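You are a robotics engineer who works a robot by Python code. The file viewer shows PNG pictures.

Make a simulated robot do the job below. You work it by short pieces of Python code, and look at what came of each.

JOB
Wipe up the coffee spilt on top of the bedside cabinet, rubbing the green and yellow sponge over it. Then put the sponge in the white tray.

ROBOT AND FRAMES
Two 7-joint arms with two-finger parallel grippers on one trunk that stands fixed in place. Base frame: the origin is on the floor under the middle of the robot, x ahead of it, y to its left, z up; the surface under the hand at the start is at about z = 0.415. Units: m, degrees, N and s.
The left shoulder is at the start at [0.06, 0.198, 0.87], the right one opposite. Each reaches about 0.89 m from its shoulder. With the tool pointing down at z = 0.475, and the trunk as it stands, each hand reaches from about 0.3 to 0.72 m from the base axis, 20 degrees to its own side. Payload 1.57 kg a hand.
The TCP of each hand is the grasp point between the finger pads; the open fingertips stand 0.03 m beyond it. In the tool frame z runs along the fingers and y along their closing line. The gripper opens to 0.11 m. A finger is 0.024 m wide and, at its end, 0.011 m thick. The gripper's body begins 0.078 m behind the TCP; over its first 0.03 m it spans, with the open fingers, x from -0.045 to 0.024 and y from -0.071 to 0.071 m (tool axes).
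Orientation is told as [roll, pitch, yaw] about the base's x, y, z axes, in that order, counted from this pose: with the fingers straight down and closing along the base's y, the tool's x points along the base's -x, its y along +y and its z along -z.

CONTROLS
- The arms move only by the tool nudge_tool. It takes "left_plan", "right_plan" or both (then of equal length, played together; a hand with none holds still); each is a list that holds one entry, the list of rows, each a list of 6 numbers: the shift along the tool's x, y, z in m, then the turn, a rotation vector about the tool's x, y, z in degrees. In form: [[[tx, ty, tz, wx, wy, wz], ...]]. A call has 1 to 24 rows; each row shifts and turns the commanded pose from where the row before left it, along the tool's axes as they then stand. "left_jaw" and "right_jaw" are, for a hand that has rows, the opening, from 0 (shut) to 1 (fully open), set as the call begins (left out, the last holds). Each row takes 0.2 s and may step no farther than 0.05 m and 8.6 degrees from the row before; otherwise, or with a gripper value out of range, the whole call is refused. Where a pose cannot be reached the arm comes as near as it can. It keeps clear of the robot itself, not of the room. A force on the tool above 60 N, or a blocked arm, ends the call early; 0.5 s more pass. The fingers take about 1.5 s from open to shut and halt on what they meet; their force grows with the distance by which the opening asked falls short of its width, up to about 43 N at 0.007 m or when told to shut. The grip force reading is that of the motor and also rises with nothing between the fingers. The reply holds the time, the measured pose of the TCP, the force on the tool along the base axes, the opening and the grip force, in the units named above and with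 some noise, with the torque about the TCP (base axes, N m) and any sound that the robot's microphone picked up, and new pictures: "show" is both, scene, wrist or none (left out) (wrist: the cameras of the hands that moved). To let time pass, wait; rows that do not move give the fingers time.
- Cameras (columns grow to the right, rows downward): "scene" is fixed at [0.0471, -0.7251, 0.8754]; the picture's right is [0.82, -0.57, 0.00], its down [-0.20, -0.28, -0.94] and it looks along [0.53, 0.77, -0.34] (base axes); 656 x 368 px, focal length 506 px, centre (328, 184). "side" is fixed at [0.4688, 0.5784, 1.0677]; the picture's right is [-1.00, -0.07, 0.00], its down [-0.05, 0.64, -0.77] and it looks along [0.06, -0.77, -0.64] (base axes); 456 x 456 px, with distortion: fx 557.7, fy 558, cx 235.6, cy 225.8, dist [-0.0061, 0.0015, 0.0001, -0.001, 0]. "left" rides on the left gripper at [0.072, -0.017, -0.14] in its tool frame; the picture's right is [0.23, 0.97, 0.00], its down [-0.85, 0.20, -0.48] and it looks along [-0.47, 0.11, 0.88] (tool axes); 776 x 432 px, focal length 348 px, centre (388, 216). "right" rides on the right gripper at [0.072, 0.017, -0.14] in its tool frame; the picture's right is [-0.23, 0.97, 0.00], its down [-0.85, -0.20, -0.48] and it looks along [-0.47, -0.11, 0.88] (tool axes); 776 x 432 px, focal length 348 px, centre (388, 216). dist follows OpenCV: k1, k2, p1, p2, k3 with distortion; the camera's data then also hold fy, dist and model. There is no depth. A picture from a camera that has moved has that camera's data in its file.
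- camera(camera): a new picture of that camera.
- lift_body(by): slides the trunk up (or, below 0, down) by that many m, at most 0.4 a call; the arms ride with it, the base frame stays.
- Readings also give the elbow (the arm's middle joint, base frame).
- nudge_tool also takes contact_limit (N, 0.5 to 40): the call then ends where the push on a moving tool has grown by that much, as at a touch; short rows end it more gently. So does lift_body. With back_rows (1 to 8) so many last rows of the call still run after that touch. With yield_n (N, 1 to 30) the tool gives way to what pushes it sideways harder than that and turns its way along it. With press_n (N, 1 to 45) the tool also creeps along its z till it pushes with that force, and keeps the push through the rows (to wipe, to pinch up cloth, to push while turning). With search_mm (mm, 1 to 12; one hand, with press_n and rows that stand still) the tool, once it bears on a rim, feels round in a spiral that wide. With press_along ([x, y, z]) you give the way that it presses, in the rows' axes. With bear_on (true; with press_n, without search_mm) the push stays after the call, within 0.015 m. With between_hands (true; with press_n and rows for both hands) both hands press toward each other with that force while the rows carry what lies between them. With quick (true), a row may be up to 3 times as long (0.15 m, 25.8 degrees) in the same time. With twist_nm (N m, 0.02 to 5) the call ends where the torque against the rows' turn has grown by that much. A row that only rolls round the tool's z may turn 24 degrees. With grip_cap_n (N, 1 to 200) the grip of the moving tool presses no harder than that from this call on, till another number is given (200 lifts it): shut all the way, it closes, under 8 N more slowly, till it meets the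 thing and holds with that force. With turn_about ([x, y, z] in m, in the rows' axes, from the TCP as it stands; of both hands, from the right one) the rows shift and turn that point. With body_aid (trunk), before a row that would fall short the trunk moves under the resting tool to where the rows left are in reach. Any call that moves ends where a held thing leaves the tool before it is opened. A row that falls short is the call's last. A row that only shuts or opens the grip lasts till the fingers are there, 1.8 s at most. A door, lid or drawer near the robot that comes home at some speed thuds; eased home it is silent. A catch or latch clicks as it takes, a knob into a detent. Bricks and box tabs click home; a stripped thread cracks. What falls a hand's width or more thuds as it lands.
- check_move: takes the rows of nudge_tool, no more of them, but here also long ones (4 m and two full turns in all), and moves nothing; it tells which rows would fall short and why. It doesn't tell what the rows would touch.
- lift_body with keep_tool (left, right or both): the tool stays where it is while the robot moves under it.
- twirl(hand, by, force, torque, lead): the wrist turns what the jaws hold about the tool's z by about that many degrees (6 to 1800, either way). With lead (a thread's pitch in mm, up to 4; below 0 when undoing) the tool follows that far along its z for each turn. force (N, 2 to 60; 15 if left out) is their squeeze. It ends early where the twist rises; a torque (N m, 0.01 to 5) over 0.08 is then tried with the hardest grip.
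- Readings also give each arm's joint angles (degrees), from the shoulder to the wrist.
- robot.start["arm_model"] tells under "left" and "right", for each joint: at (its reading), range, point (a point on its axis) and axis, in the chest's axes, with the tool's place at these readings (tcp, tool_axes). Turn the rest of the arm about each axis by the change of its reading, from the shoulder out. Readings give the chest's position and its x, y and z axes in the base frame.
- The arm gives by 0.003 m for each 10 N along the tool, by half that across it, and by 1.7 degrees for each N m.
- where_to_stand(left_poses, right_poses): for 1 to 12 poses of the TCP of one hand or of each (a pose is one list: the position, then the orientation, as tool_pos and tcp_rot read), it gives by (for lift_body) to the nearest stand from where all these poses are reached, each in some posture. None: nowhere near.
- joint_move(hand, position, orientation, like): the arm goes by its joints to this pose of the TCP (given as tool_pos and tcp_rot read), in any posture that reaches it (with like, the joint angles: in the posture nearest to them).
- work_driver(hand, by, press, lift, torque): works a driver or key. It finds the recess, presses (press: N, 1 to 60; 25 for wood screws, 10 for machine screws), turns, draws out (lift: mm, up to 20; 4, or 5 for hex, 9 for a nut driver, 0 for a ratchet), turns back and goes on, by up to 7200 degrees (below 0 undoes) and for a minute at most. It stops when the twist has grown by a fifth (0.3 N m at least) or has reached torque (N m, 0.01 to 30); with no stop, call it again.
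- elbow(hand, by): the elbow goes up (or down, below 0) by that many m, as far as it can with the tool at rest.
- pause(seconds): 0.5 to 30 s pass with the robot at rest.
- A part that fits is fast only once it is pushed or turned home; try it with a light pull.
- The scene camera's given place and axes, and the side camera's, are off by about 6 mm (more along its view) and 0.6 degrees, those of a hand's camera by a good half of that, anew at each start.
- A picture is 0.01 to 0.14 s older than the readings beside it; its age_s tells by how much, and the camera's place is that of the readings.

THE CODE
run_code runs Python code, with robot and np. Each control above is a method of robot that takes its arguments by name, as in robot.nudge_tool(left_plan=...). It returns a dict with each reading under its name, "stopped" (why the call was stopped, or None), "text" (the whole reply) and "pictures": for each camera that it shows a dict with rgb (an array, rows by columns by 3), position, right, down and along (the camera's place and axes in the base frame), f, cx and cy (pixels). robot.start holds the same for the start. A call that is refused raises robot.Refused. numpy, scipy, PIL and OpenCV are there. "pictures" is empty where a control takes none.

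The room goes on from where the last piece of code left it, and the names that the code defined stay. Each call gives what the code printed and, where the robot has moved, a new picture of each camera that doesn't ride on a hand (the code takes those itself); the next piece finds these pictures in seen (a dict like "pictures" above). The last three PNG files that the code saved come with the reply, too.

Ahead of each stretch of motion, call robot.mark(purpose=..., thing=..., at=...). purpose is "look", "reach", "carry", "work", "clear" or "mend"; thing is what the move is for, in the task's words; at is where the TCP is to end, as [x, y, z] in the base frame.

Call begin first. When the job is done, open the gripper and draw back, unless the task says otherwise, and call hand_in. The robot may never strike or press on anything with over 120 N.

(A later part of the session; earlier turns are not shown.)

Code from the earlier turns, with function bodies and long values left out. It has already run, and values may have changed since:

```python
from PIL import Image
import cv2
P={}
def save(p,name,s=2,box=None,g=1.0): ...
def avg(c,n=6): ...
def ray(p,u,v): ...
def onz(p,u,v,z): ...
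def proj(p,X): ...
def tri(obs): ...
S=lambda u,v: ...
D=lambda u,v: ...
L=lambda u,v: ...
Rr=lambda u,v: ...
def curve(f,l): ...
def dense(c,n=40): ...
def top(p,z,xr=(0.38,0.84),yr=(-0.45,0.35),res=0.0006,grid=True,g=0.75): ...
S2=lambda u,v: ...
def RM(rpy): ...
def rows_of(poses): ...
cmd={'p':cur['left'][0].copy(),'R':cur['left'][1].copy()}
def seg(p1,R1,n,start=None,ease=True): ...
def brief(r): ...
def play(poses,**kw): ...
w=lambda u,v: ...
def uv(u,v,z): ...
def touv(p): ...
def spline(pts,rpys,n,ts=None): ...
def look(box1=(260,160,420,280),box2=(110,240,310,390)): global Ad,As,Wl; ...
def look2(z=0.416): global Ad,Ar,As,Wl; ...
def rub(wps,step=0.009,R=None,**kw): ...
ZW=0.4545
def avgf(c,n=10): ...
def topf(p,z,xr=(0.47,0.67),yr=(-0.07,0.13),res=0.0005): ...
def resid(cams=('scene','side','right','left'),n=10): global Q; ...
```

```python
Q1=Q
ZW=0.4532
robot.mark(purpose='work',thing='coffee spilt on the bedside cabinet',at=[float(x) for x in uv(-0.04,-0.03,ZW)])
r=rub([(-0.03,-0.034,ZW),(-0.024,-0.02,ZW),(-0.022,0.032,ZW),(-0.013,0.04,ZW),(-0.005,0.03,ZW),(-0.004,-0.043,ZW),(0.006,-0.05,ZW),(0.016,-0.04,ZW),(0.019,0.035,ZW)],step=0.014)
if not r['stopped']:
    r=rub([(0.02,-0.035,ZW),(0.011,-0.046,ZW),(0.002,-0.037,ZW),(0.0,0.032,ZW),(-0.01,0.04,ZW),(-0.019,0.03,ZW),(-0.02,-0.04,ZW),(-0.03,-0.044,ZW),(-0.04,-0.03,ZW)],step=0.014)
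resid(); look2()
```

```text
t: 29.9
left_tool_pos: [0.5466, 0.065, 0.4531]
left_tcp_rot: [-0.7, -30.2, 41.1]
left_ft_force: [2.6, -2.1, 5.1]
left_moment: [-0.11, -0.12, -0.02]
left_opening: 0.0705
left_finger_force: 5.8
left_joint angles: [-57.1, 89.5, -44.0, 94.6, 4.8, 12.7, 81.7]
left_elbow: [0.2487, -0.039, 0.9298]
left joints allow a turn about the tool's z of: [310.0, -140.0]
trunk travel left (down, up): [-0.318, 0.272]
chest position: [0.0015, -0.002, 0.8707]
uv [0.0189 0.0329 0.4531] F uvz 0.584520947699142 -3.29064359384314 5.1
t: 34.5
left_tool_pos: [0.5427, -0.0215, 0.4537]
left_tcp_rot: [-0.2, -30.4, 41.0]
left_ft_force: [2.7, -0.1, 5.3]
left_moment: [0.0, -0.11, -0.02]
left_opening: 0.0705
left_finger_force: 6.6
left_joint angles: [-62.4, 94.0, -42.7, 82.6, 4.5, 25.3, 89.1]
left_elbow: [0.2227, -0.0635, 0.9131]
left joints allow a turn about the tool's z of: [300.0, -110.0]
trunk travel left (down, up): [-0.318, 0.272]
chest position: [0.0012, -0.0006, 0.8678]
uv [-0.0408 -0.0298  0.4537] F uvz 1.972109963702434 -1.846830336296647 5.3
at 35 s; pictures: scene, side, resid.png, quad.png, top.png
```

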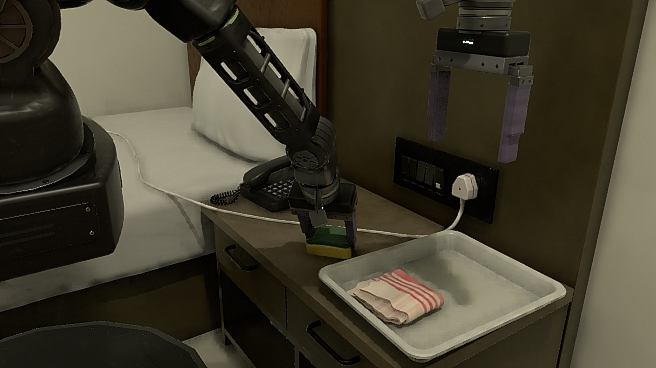

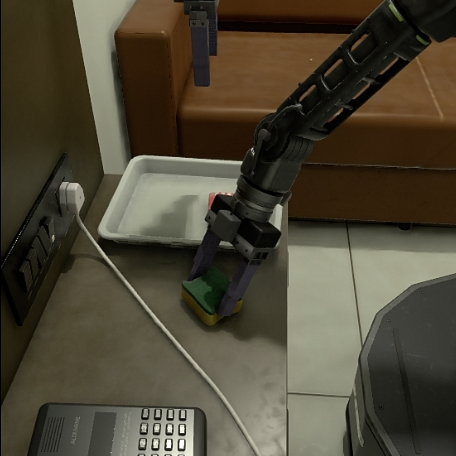

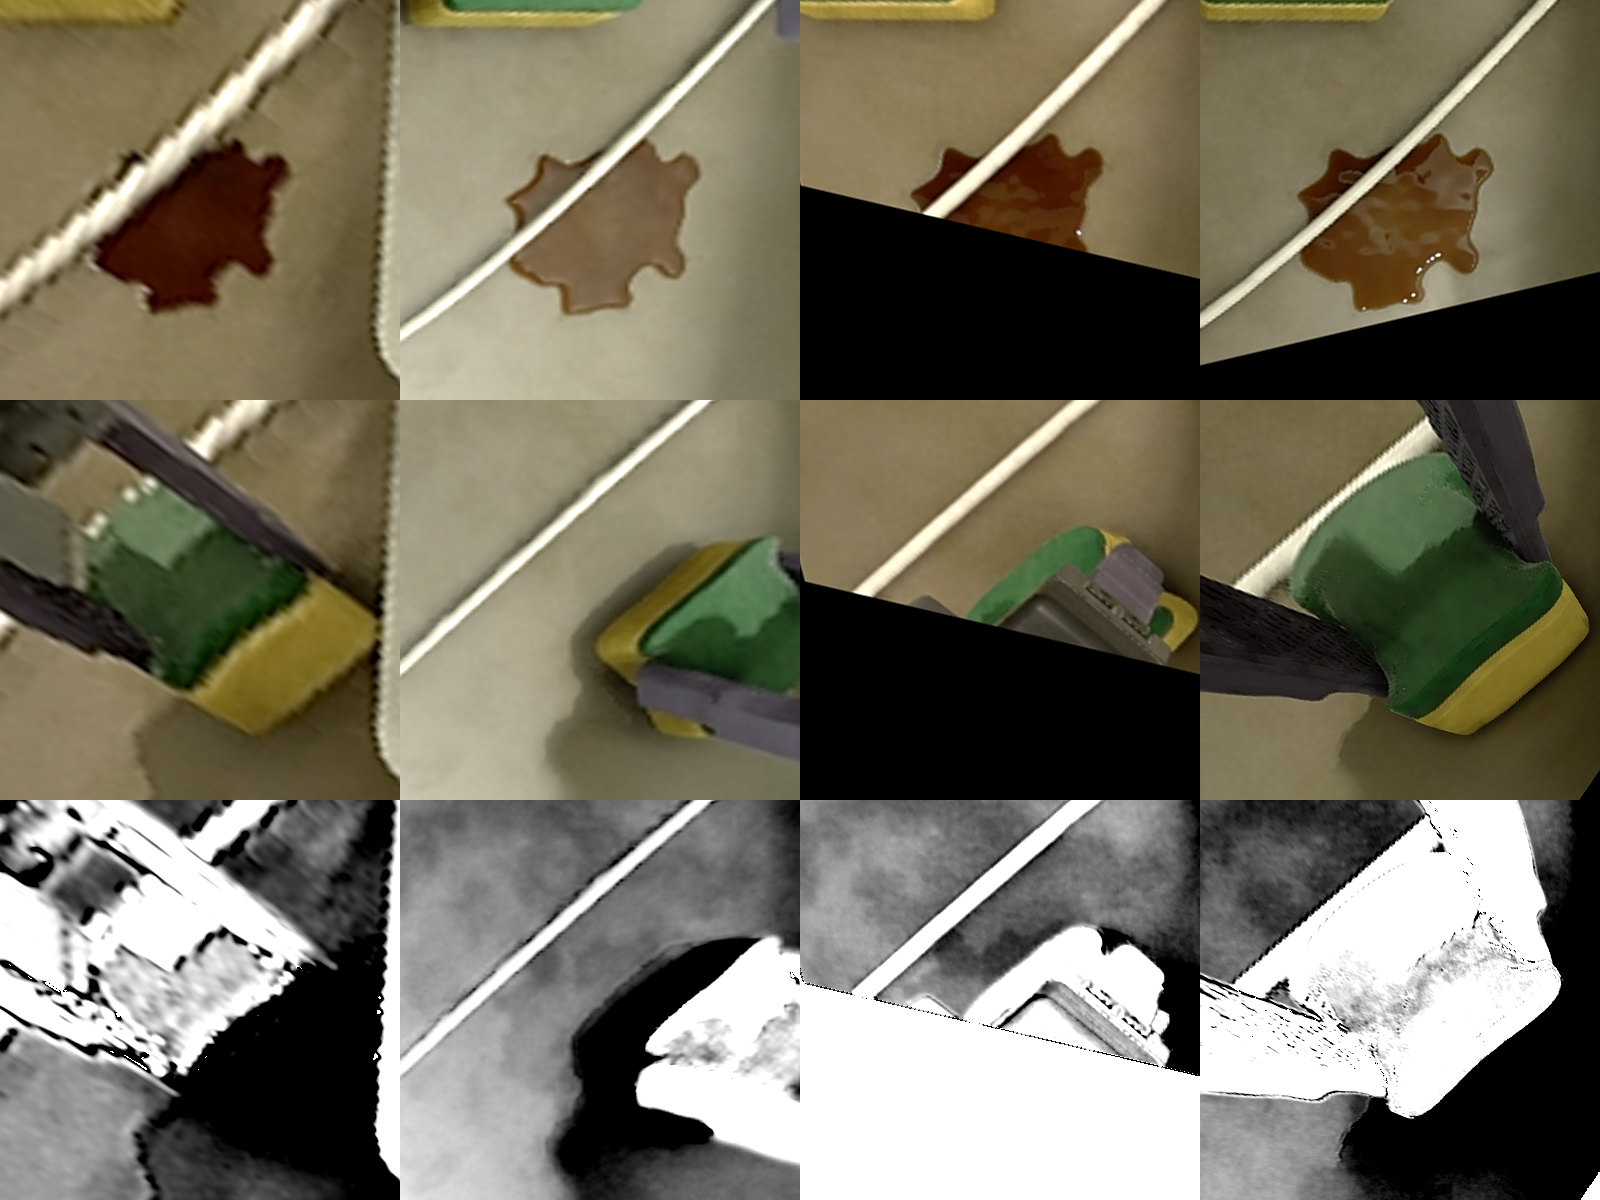

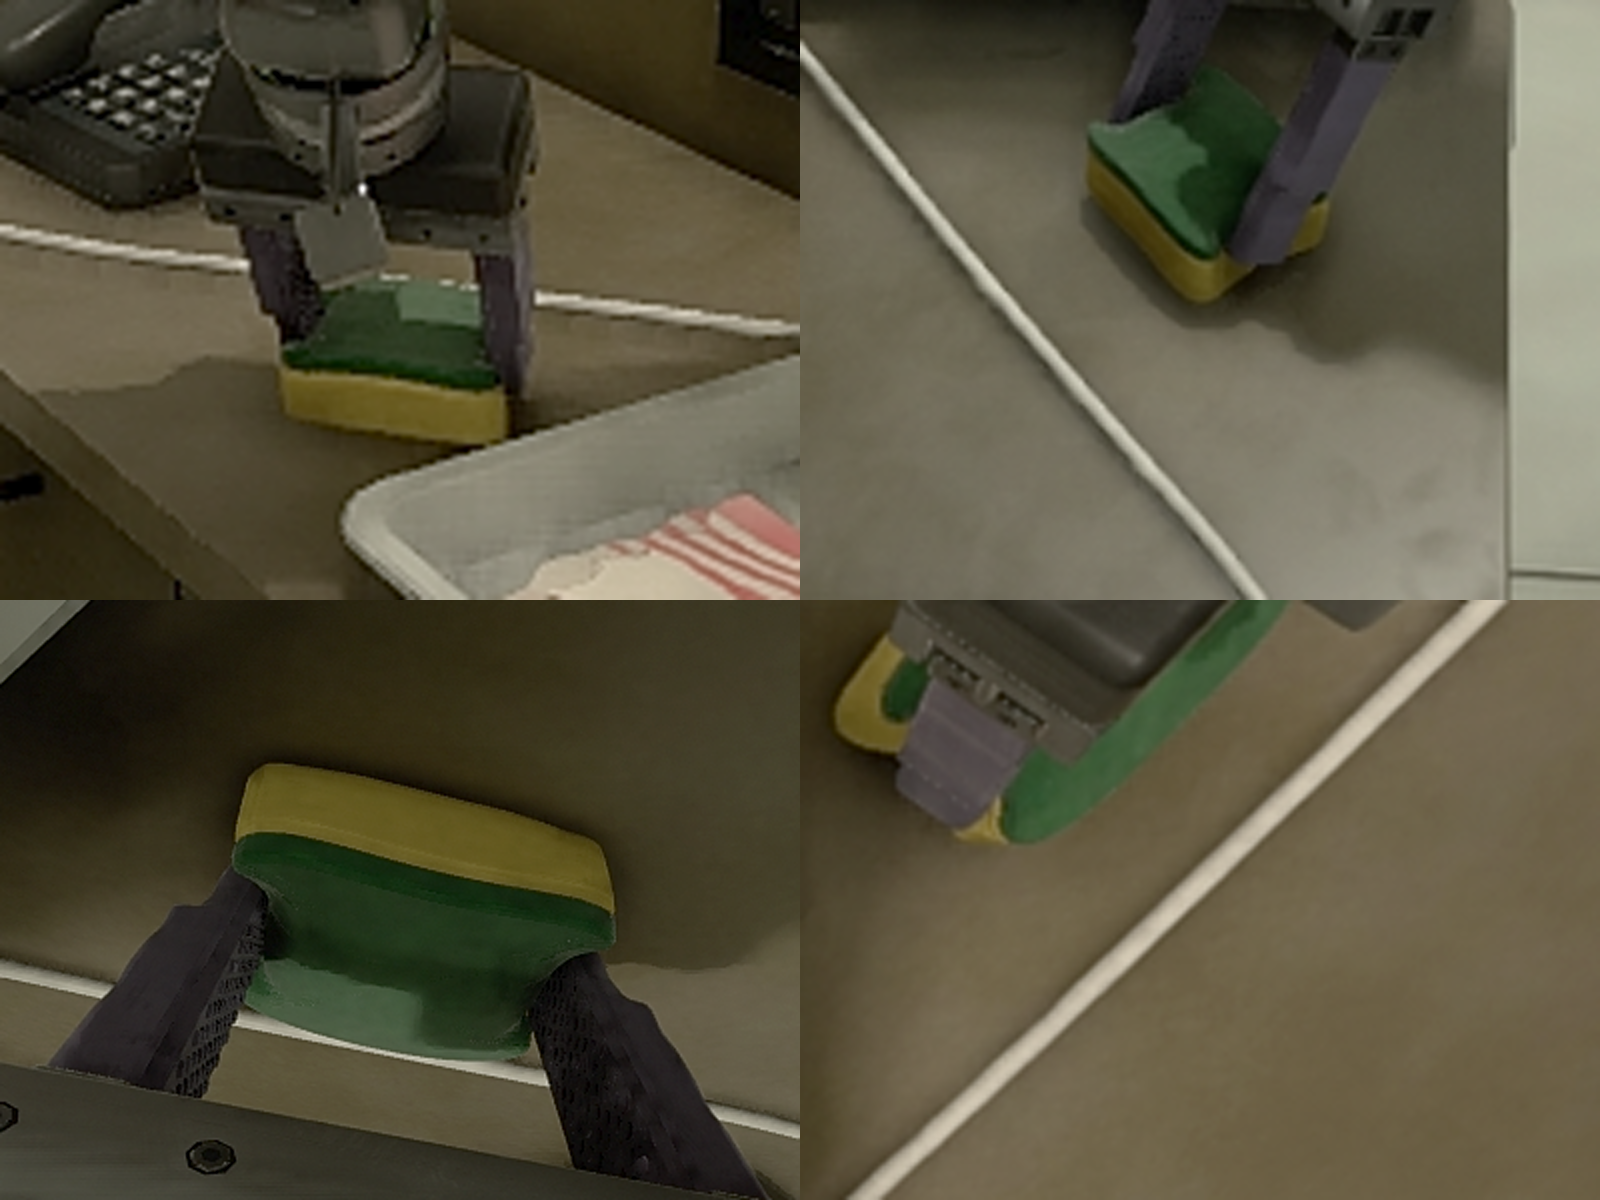

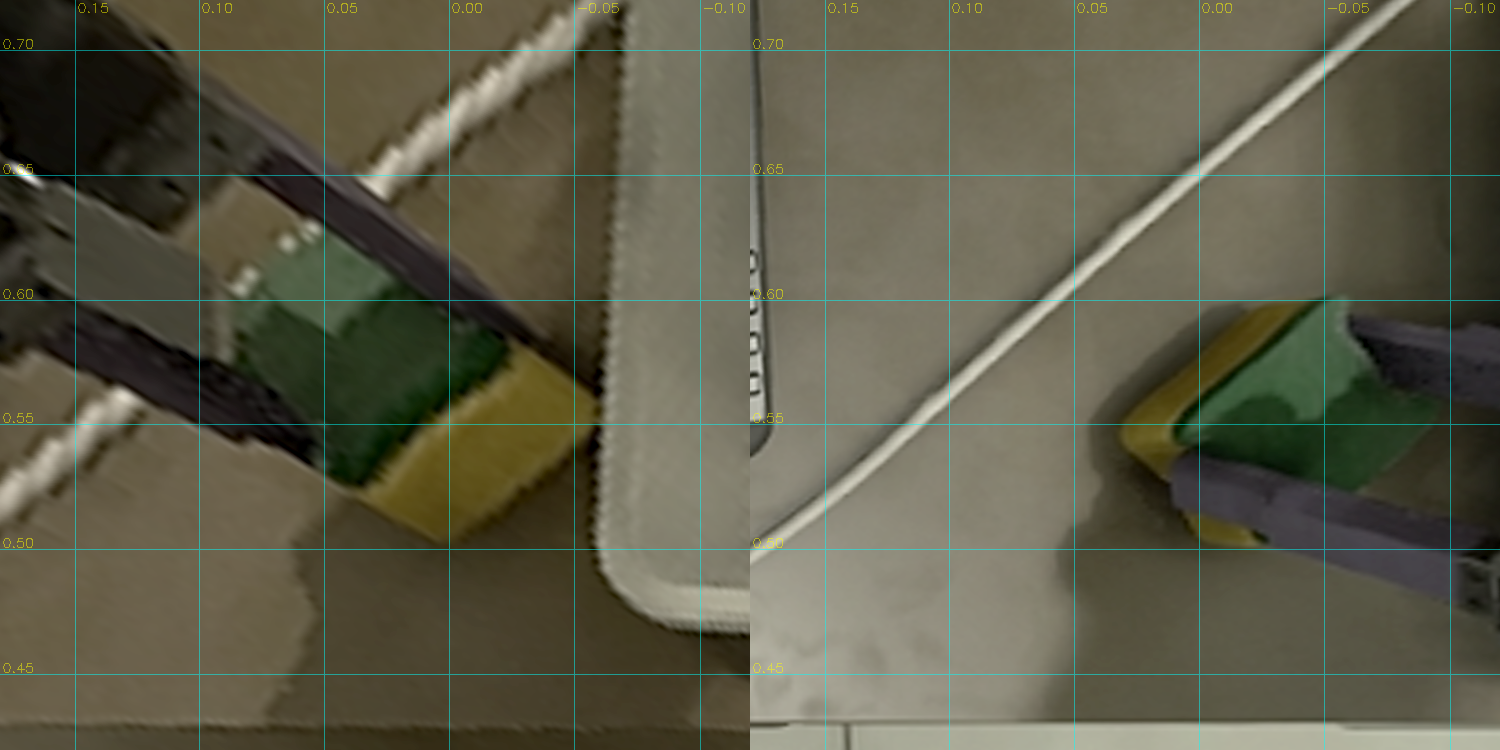

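```python
YT=-35
UT=np.array([np.cos(np.radians(YT)),np.sin(np.radians(YT)),0])
place=np.array([0.658,-0.213,0.462])-0.009*UT
p0=cmd['p']
pts=[p0,p0+[0.003,-0.002,0.04],[0.575,-0.06,0.525],[0.63,-0.15,0.527],[place[0]-0.002,place[1]+0.008,0.518],[place[0],place[1],0.495]]
rp=[[0,-30,41],[0,-30,37],[0,-30,14],[0,-30,-22],[0,-30,-35],[0,-30,-35]]
ps=spline(pts,rp,18)
rows=np.array(rows_of([(cmd['p'],cmd['R'])]+ps)); print(np.linalg.norm(rows[:,:3],axis=1).max(),np.linalg.norm(rows[:,3:],axis=1).max())
print(robot.check_move(left_plan=[rows_of([(cmd['p'],cmd['R'])]+ps+[(place,RM([0,-30,YT]))])])['text'])
def box(x,y,z,n=7): return np.stack(np.meshgrid(np.linspace(*x,n),np.linspace(*y,n),np.linspace(*z,n)),-1).reshape(-1,3)
def cyl(rad,z): return np.array([[rad*np.cos(a),rad*np.sin(a),zz] for a in np.linspace(0,6.28,24) for zz in np.linspace(*z,12)])
def hand(op): return np.vstack([box((-.012,.012),(op/2,op/2+.018),(-.078,.03)),box((-.012,.012),(-op/2-.018,-op/2),(-.078,.03)),box((-.045,.024),(-.071,.071),(-.108,-.078)),box((-.03,.03),(-.055,.055),(-.135,-.108)),box((-.058,-.02),(-.022,.022),(-.145,-.10)),cyl(.036,(-.19,-.135)),cyl(.048,(-.29,-.19)),box((.05,.1),(-.04,.04),(-.17,-.125))])
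from scipy.spatial import cKDTree
T=cKDTree(np.array(r['right_tool_pos'])+hand(.11)@RM(r['right_tcp_rot']).T)
for p,R_ in ps+[(place,RM([0,-30,YT]))]: print(p,round(T.query(p+hand(.07)@R_.T)[0].min(),3))
```

```text
0.020631676403929516 8.592742152639573
every row is in reach
[ 0.5436 -0.0213  0.4636] 0.121
[ 0.5444 -0.0217  0.4757] 0.122
[ 0.5457 -0.0226  0.4882] 0.123
[ 0.5485 -0.0252  0.4997] 0.125
[ 0.5562 -0.0348  0.512 ] 0.123
[ 0.5672 -0.0492  0.5219] 0.108
[ 0.5776 -0.0638  0.5252] 0.094
[ 0.588  -0.0787  0.5258] 0.08
[ 0.5988 -0.095   0.5264] 0.068
[ 0.6095 -0.112   0.5267] 0.056
[ 0.6195 -0.1291  0.5269] 0.046
[ 0.628  -0.1458  0.527 ] 0.039
[ 0.6355 -0.1629  0.5264] 0.035
[ 0.6422 -0.1805  0.5241] 0.028
[ 0.6469 -0.1942  0.5207] 0.027
[ 0.6491 -0.2016  0.5161] 0.029
[ 0.6503 -0.2058  0.5057] 0.025
[ 0.6506 -0.2078  0.495 ] 0.024
[ 0.6506 -0.2078  0.462 ] 0.035
at 35 s; pictures: scene, side
```

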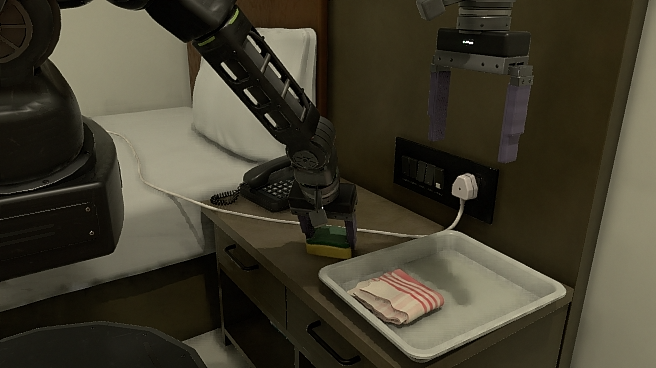

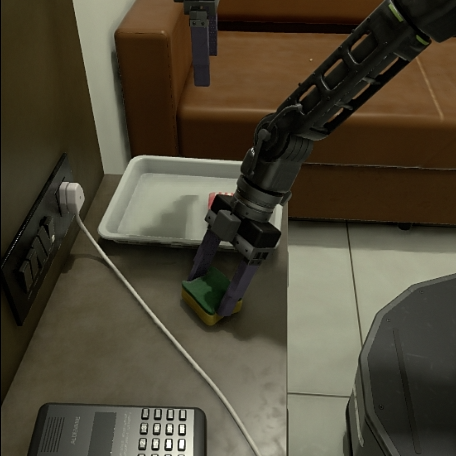

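```python
robot.mark(purpose='carry',thing='green and yellow sponge',at=[float(x) for x in place])
pts=[p0,p0+[0.003,-0.002,0.04],[0.575,-0.06,0.524],[0.640,-0.172,0.525]]
rp=[[0,-30,41],[0,-30,34],[0,-30,11],[0,-30,-32]]
r=play(spline(pts,rp,14))
resid()
save(Q['left'],'left.png',1.6,g=0.8)
save(Q['scene'],'scene_c.png',4,box=(230,60,600,330),g=0.7)
```

```text
Traceback (most recent call last):
  File "code19", line 5, in <module>
    r=play(spline(pts,rp,14))
  File "code6", line 13, in play
    r=robot.nudge_tool(left_plan=[rows_of([(cmd['p'],cmd['R'])]+poses)],**kw)
Refused: row 6 steps farther than a row can; nothing moved
at 35 s; pictures: scene, side
```

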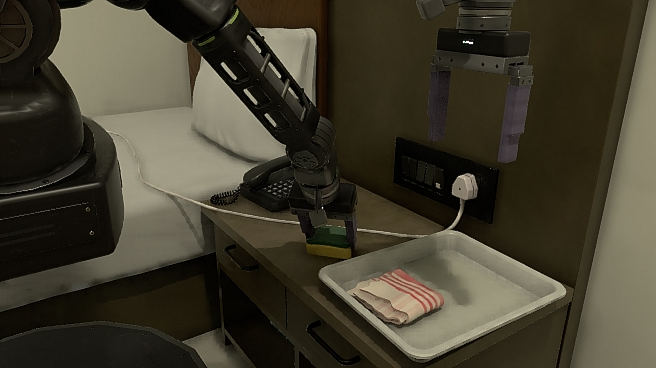

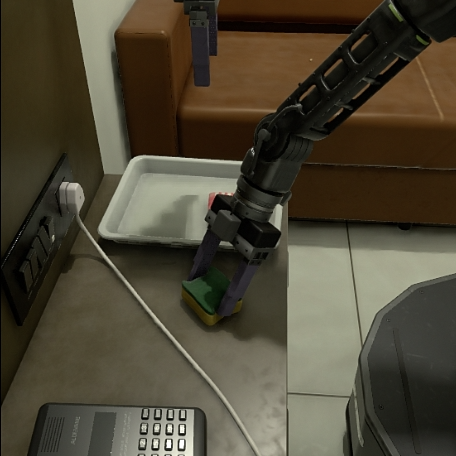

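```python
ps=spline(pts,rp,17)
rows=np.array(rows_of([(cmd['p'],cmd['R'])]+ps)); print(np.linalg.norm(rows[:,3:],axis=1).max())
r=play(ps)
resid()
save(Q['left'],'left.png',1.6,g=0.8)
save(Q['scene'],'scene_c.png',4,box=(230,60,600,330),g=0.7)
```

```text
7.362918194144039
t: 38.3
left_tool_pos: [0.6399, -0.1726, 0.522]
left_tcp_rot: [0.3, -30.1, -32.1]
left_ft_force: [0.1, -0.3, -0.6]
left_moment: [0.04, 0.01, -0.01]
left_opening: 0.0696
left_finger_force: 4.3
left_joint angles: [-31.6, 79.5, -7.4, 65.5, -29.4, 16.7, 21.9]
left_elbow: [0.3287, 0.0564, 0.9423]
left joints allow a turn about the tool's z of: [210.0, -210.0]
trunk travel left (down, up): [-0.318, 0.272]
chest position: [0.0016, -0.0004, 0.8678]
at 38 s; pictures: scene, side, resid.png, left.png, scene_c.png
```

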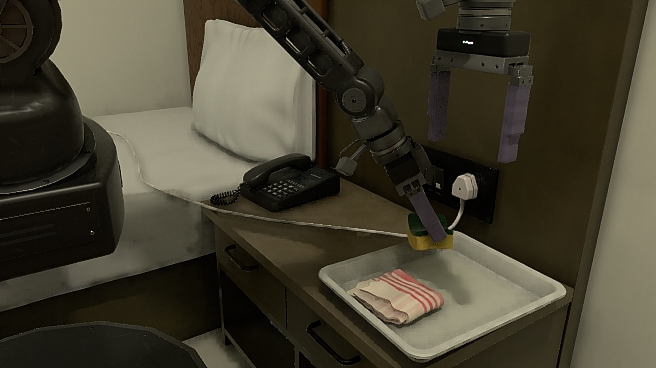

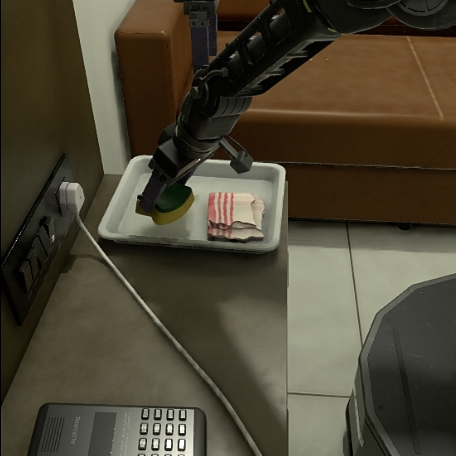

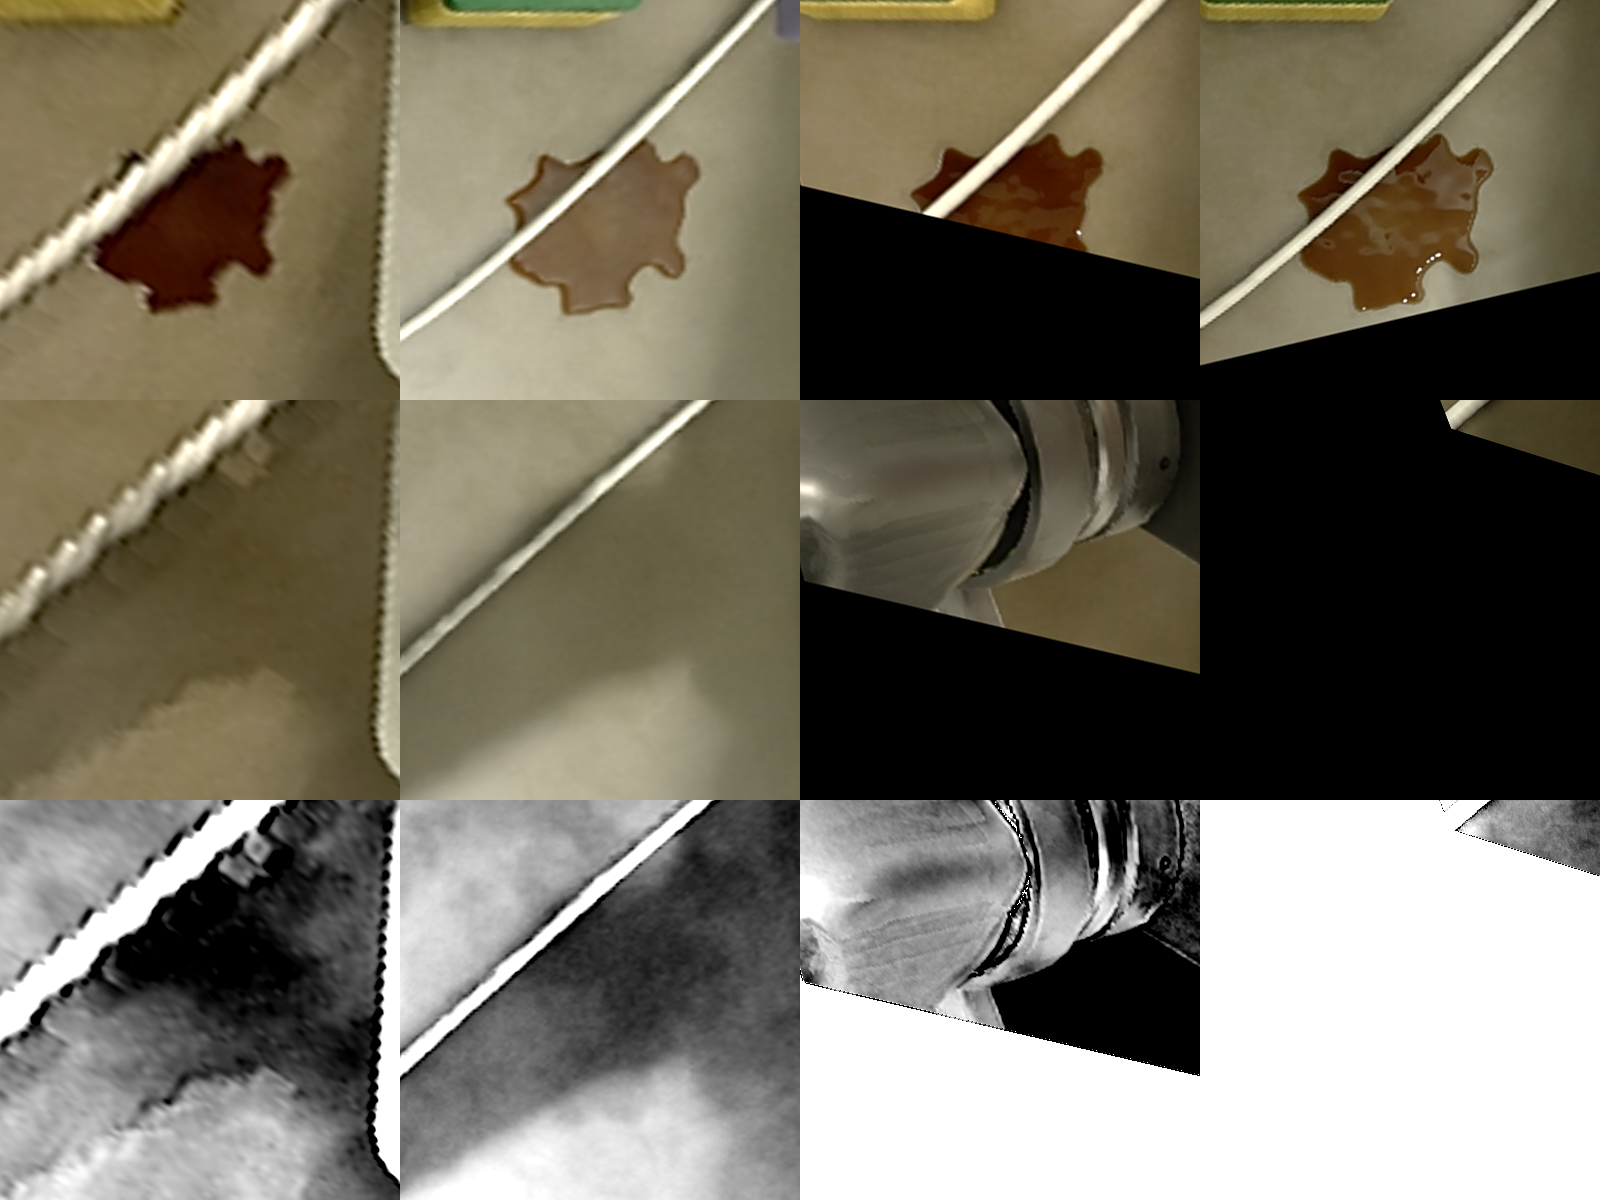

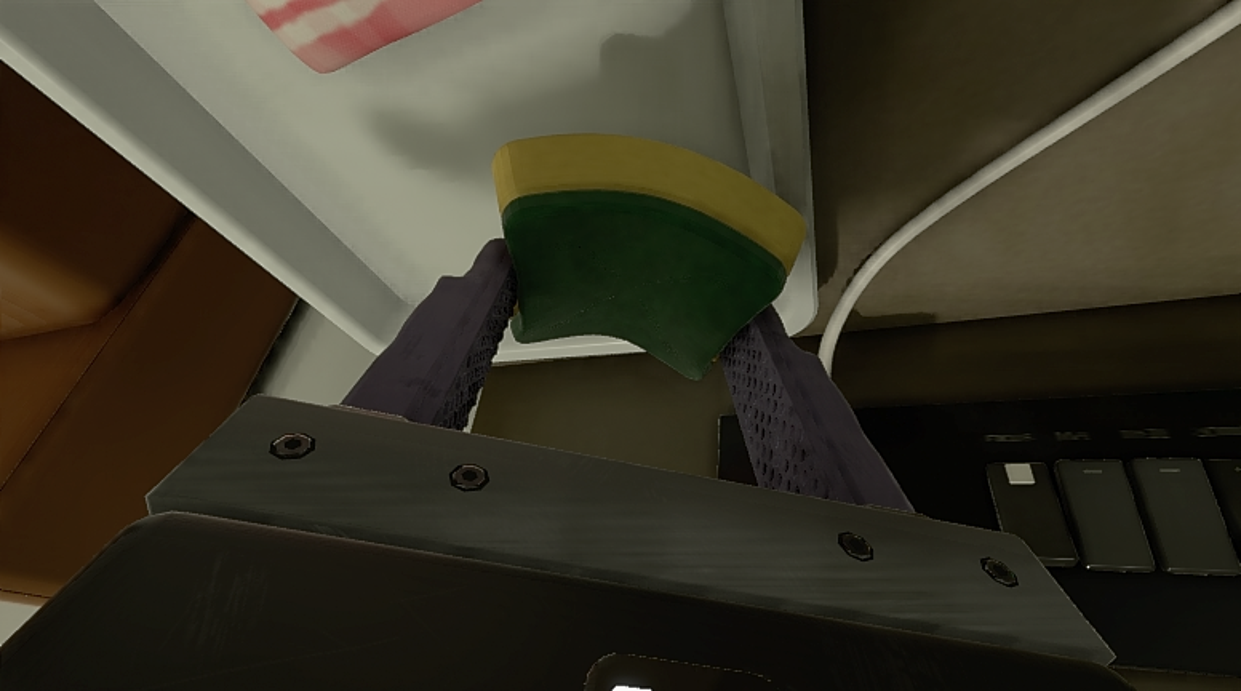

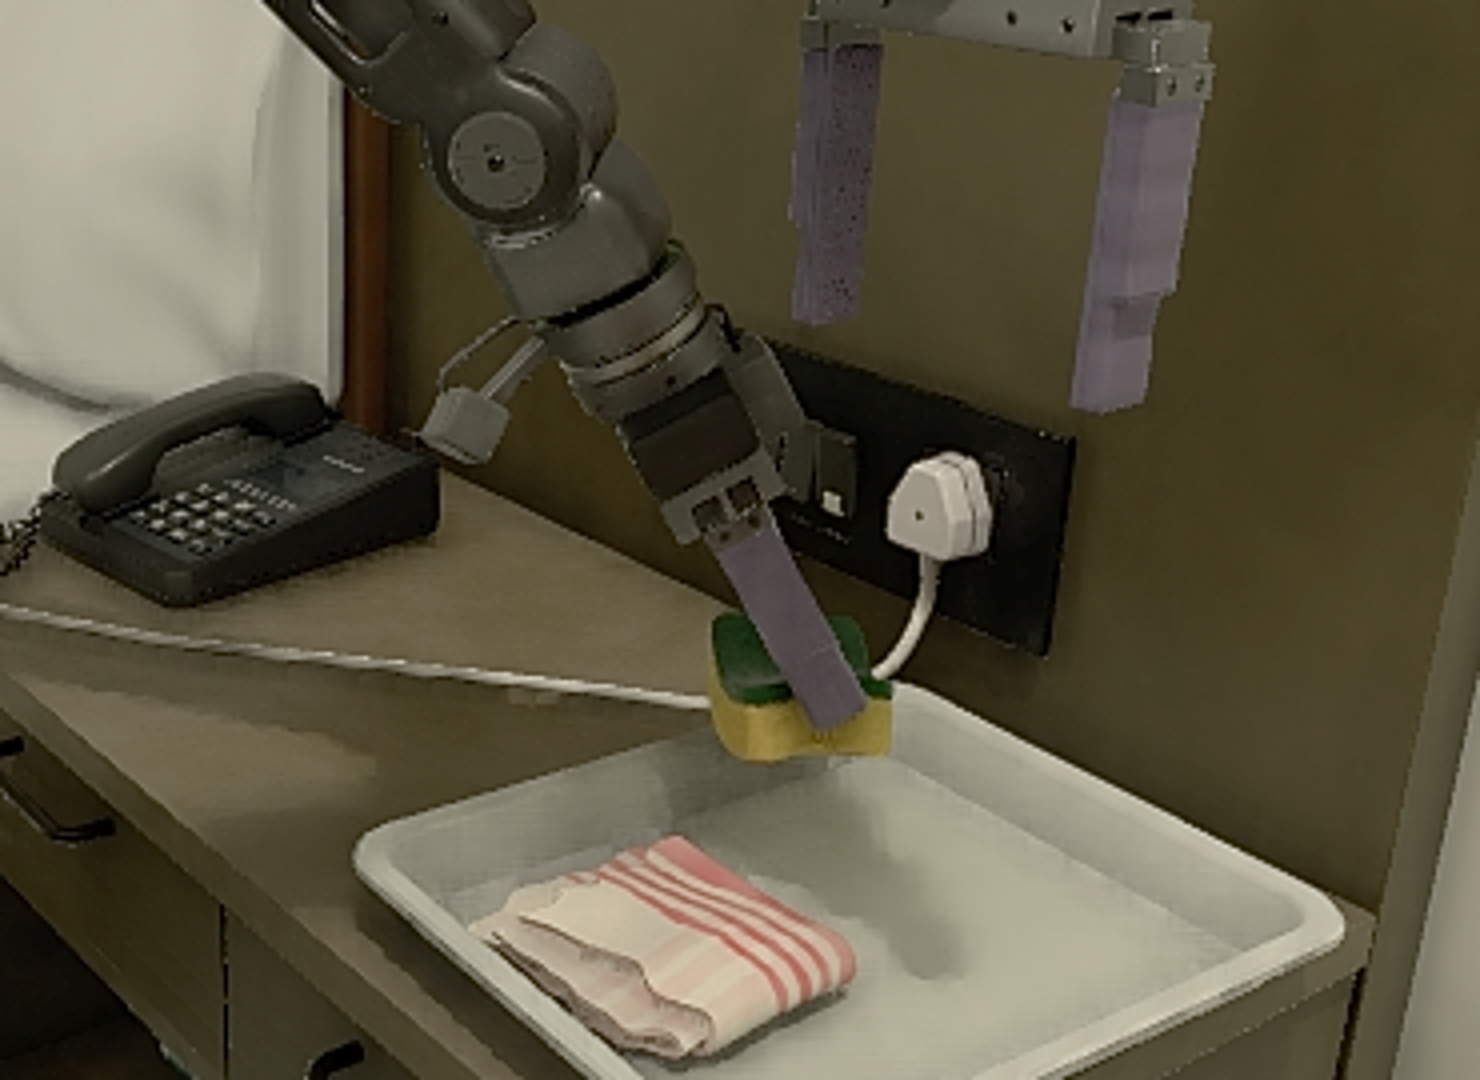

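```python
cmd['p']=np.array(r['left_tool_pos'])
place[2]=0.466
robot.mark(purpose='carry',thing='green and yellow sponge',at=[float(x) for x in place])
ps=spline([cmd['p'],[0.648,-0.2,0.514],[place[0],place[1],0.492],place],[[0,-30,-32],[0,-30,-35],[0,-30,-35],[0,-30,-35]],9)
r=play(ps)
a=avg('left',2);save(a,'left.png',1.6,g=0.8)
a=avg('scene',3);save(a,'scene_c.png',4,box=(230,60,600,330),g=0.7)
```

```text
t: 40.5
left_tool_pos: [0.6503, -0.208, 0.4677]
left_tcp_rot: [-0.2, -30.1, -35.0]
left_ft_force: [-1.1, 0.3, 1.4]
left_moment: [0.02, -0.01, 0.02]
left_opening: 0.0701
left_finger_force: 4.8
left_joint angles: [-27.9, 94.6, -1.8, 45.0, -29.4, 22.0, 14.6]
left_elbow: [0.328, 0.0454, 0.8611]
left joints allow a turn about the tool's z of: [200.0, -190.0]
trunk travel left (down, up): [-0.318, 0.272]
chest position: [0.0015, -0.0004, 0.8679]
at 41 s; pictures: scene, side, left.png, scene_c.png
```

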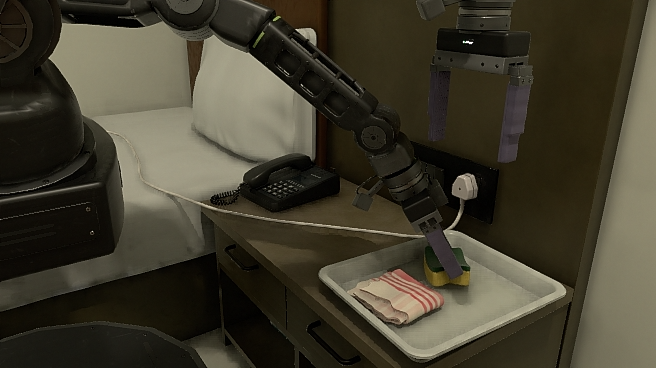

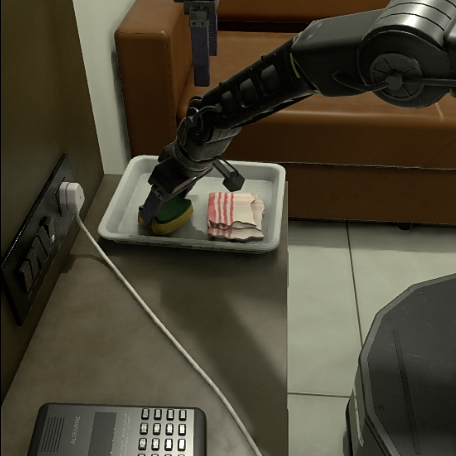

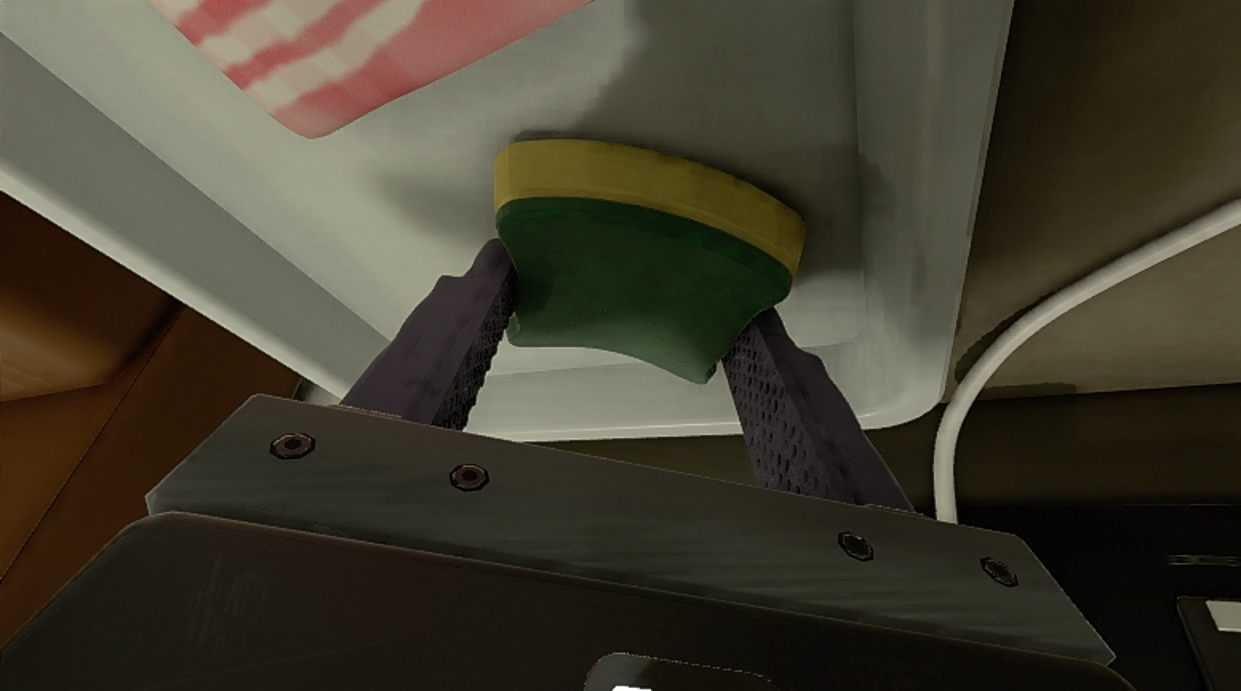

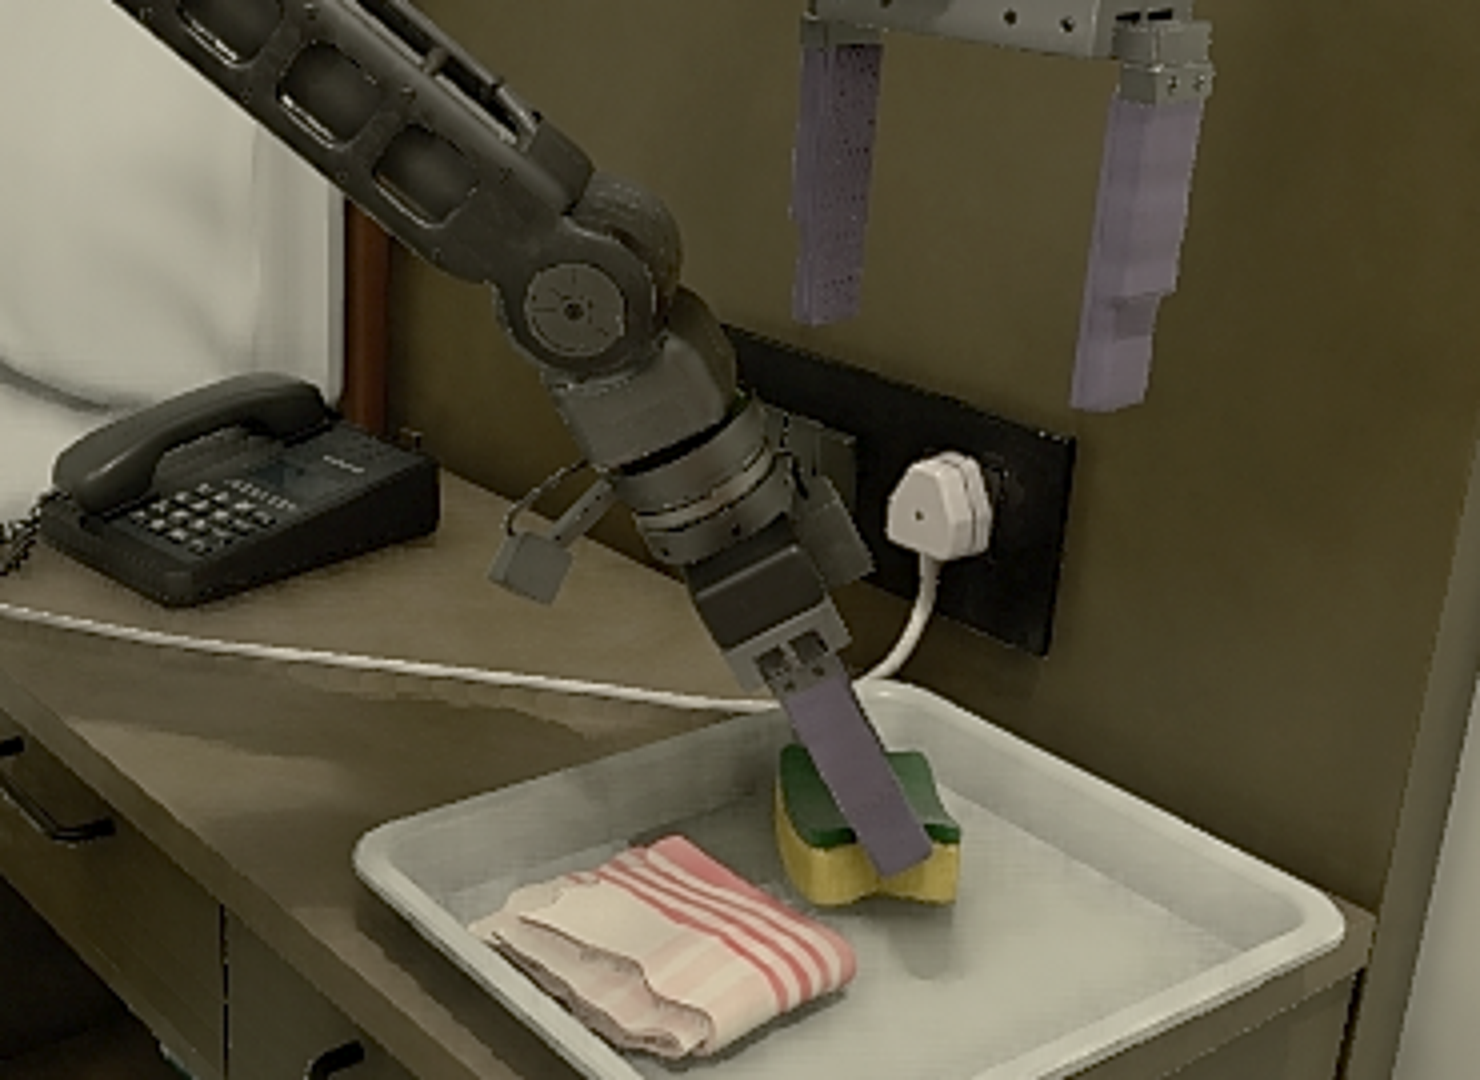

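```python
end=[0.575,0.06,0.68]
robot.mark(purpose='clear',thing='green and yellow sponge',at=end)
r=play([(cmd['p'],cmd['R'])],left_jaw=1.0)
if r['left_opening']>0.105:
    p0=cmd['p']
    ps=spline([p0,p0+[-0.012,0.012,0.045],[0.615,-0.10,0.575],end],[[0,-30,-35],[0,-30,-35],[0,-27,-27],[0,-20,-10]],13)
    print(min(T.query(p+hand(.11)@R_.T)[0].min() for p,R_ in ps))
    r=play(ps)
resid()
save(Q['right'],'right.png',1.6,g=0.8)
kw=dict(xr=(0.40,0.84),yr=(-0.2,0.28),res=0.0006)
ov=dict(Q['side']);ov['rgb']=((Q['side']['f32']+P['side']['rgb'])/2).astype(np.uint8)
a=top(ov,0.419,**kw)
b=((Q['scene']['f32']+P['scene']['rgb'])/2).astype(np.uint8)[90:368,80:590]
b=cv2.resize((255*(b/255.)**0.7).astype(np.uint8),(int(510*a.shape[0]/278),a.shape[0]),interpolation=cv2.INTER_CUBIC)
Image.fromarray(np.hstack([a,b])).save('overlay.png')
```

```text
t: 41.9
left_tool_pos: [0.6499, -0.2067, 0.4672]
left_tcp_rot: [-0.2, -30.0, -35.0]
left_ft_force: [-0.9, 0.5, -0.2]
left_mean force: [0.09, 0.27, 0.93]
left_moment: [0.04, -0.01, -0.02]
left_opening: 0.1102
left_finger_force: 0.0
left_joint angles: [-27.8, 94.8, -1.8, 44.7, -29.4, 22.1, 14.5]
left_elbow: [0.3283, 0.0463, 0.8588]
left joints allow a turn about the tool's z of: [200.0, -190.0]
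trunk travel left (down, up): [-0.318, 0.272]
chest position: [0.0016, -0.0005, 0.8678]
0.023426006181930043
t: 45.0
left_tool_pos: [0.576, 0.0607, 0.6818]
left_tcp_rot: [0.0, -19.8, -10.1]
left_ft_force: [0.4, -0.1, 0.0]
left_moment: [-0.04, 0.01, -0.01]
left_opening: 0.1102
left_finger_force: 0.1
left_joint angles: [-28.9, 36.3, -15.0, 104.6, -26.3, 28.0, 26.3]
left_elbow: [0.248, 0.1888, 1.1144]
left joints allow a turn about the tool's z of: [220.0, -210.0]
trunk travel left (down, up): [-0.318, 0.272]
chest position: [0.0018, -0.0002, 0.87]
at 45 s; pictures: scene, side, resid.png, right.png
```

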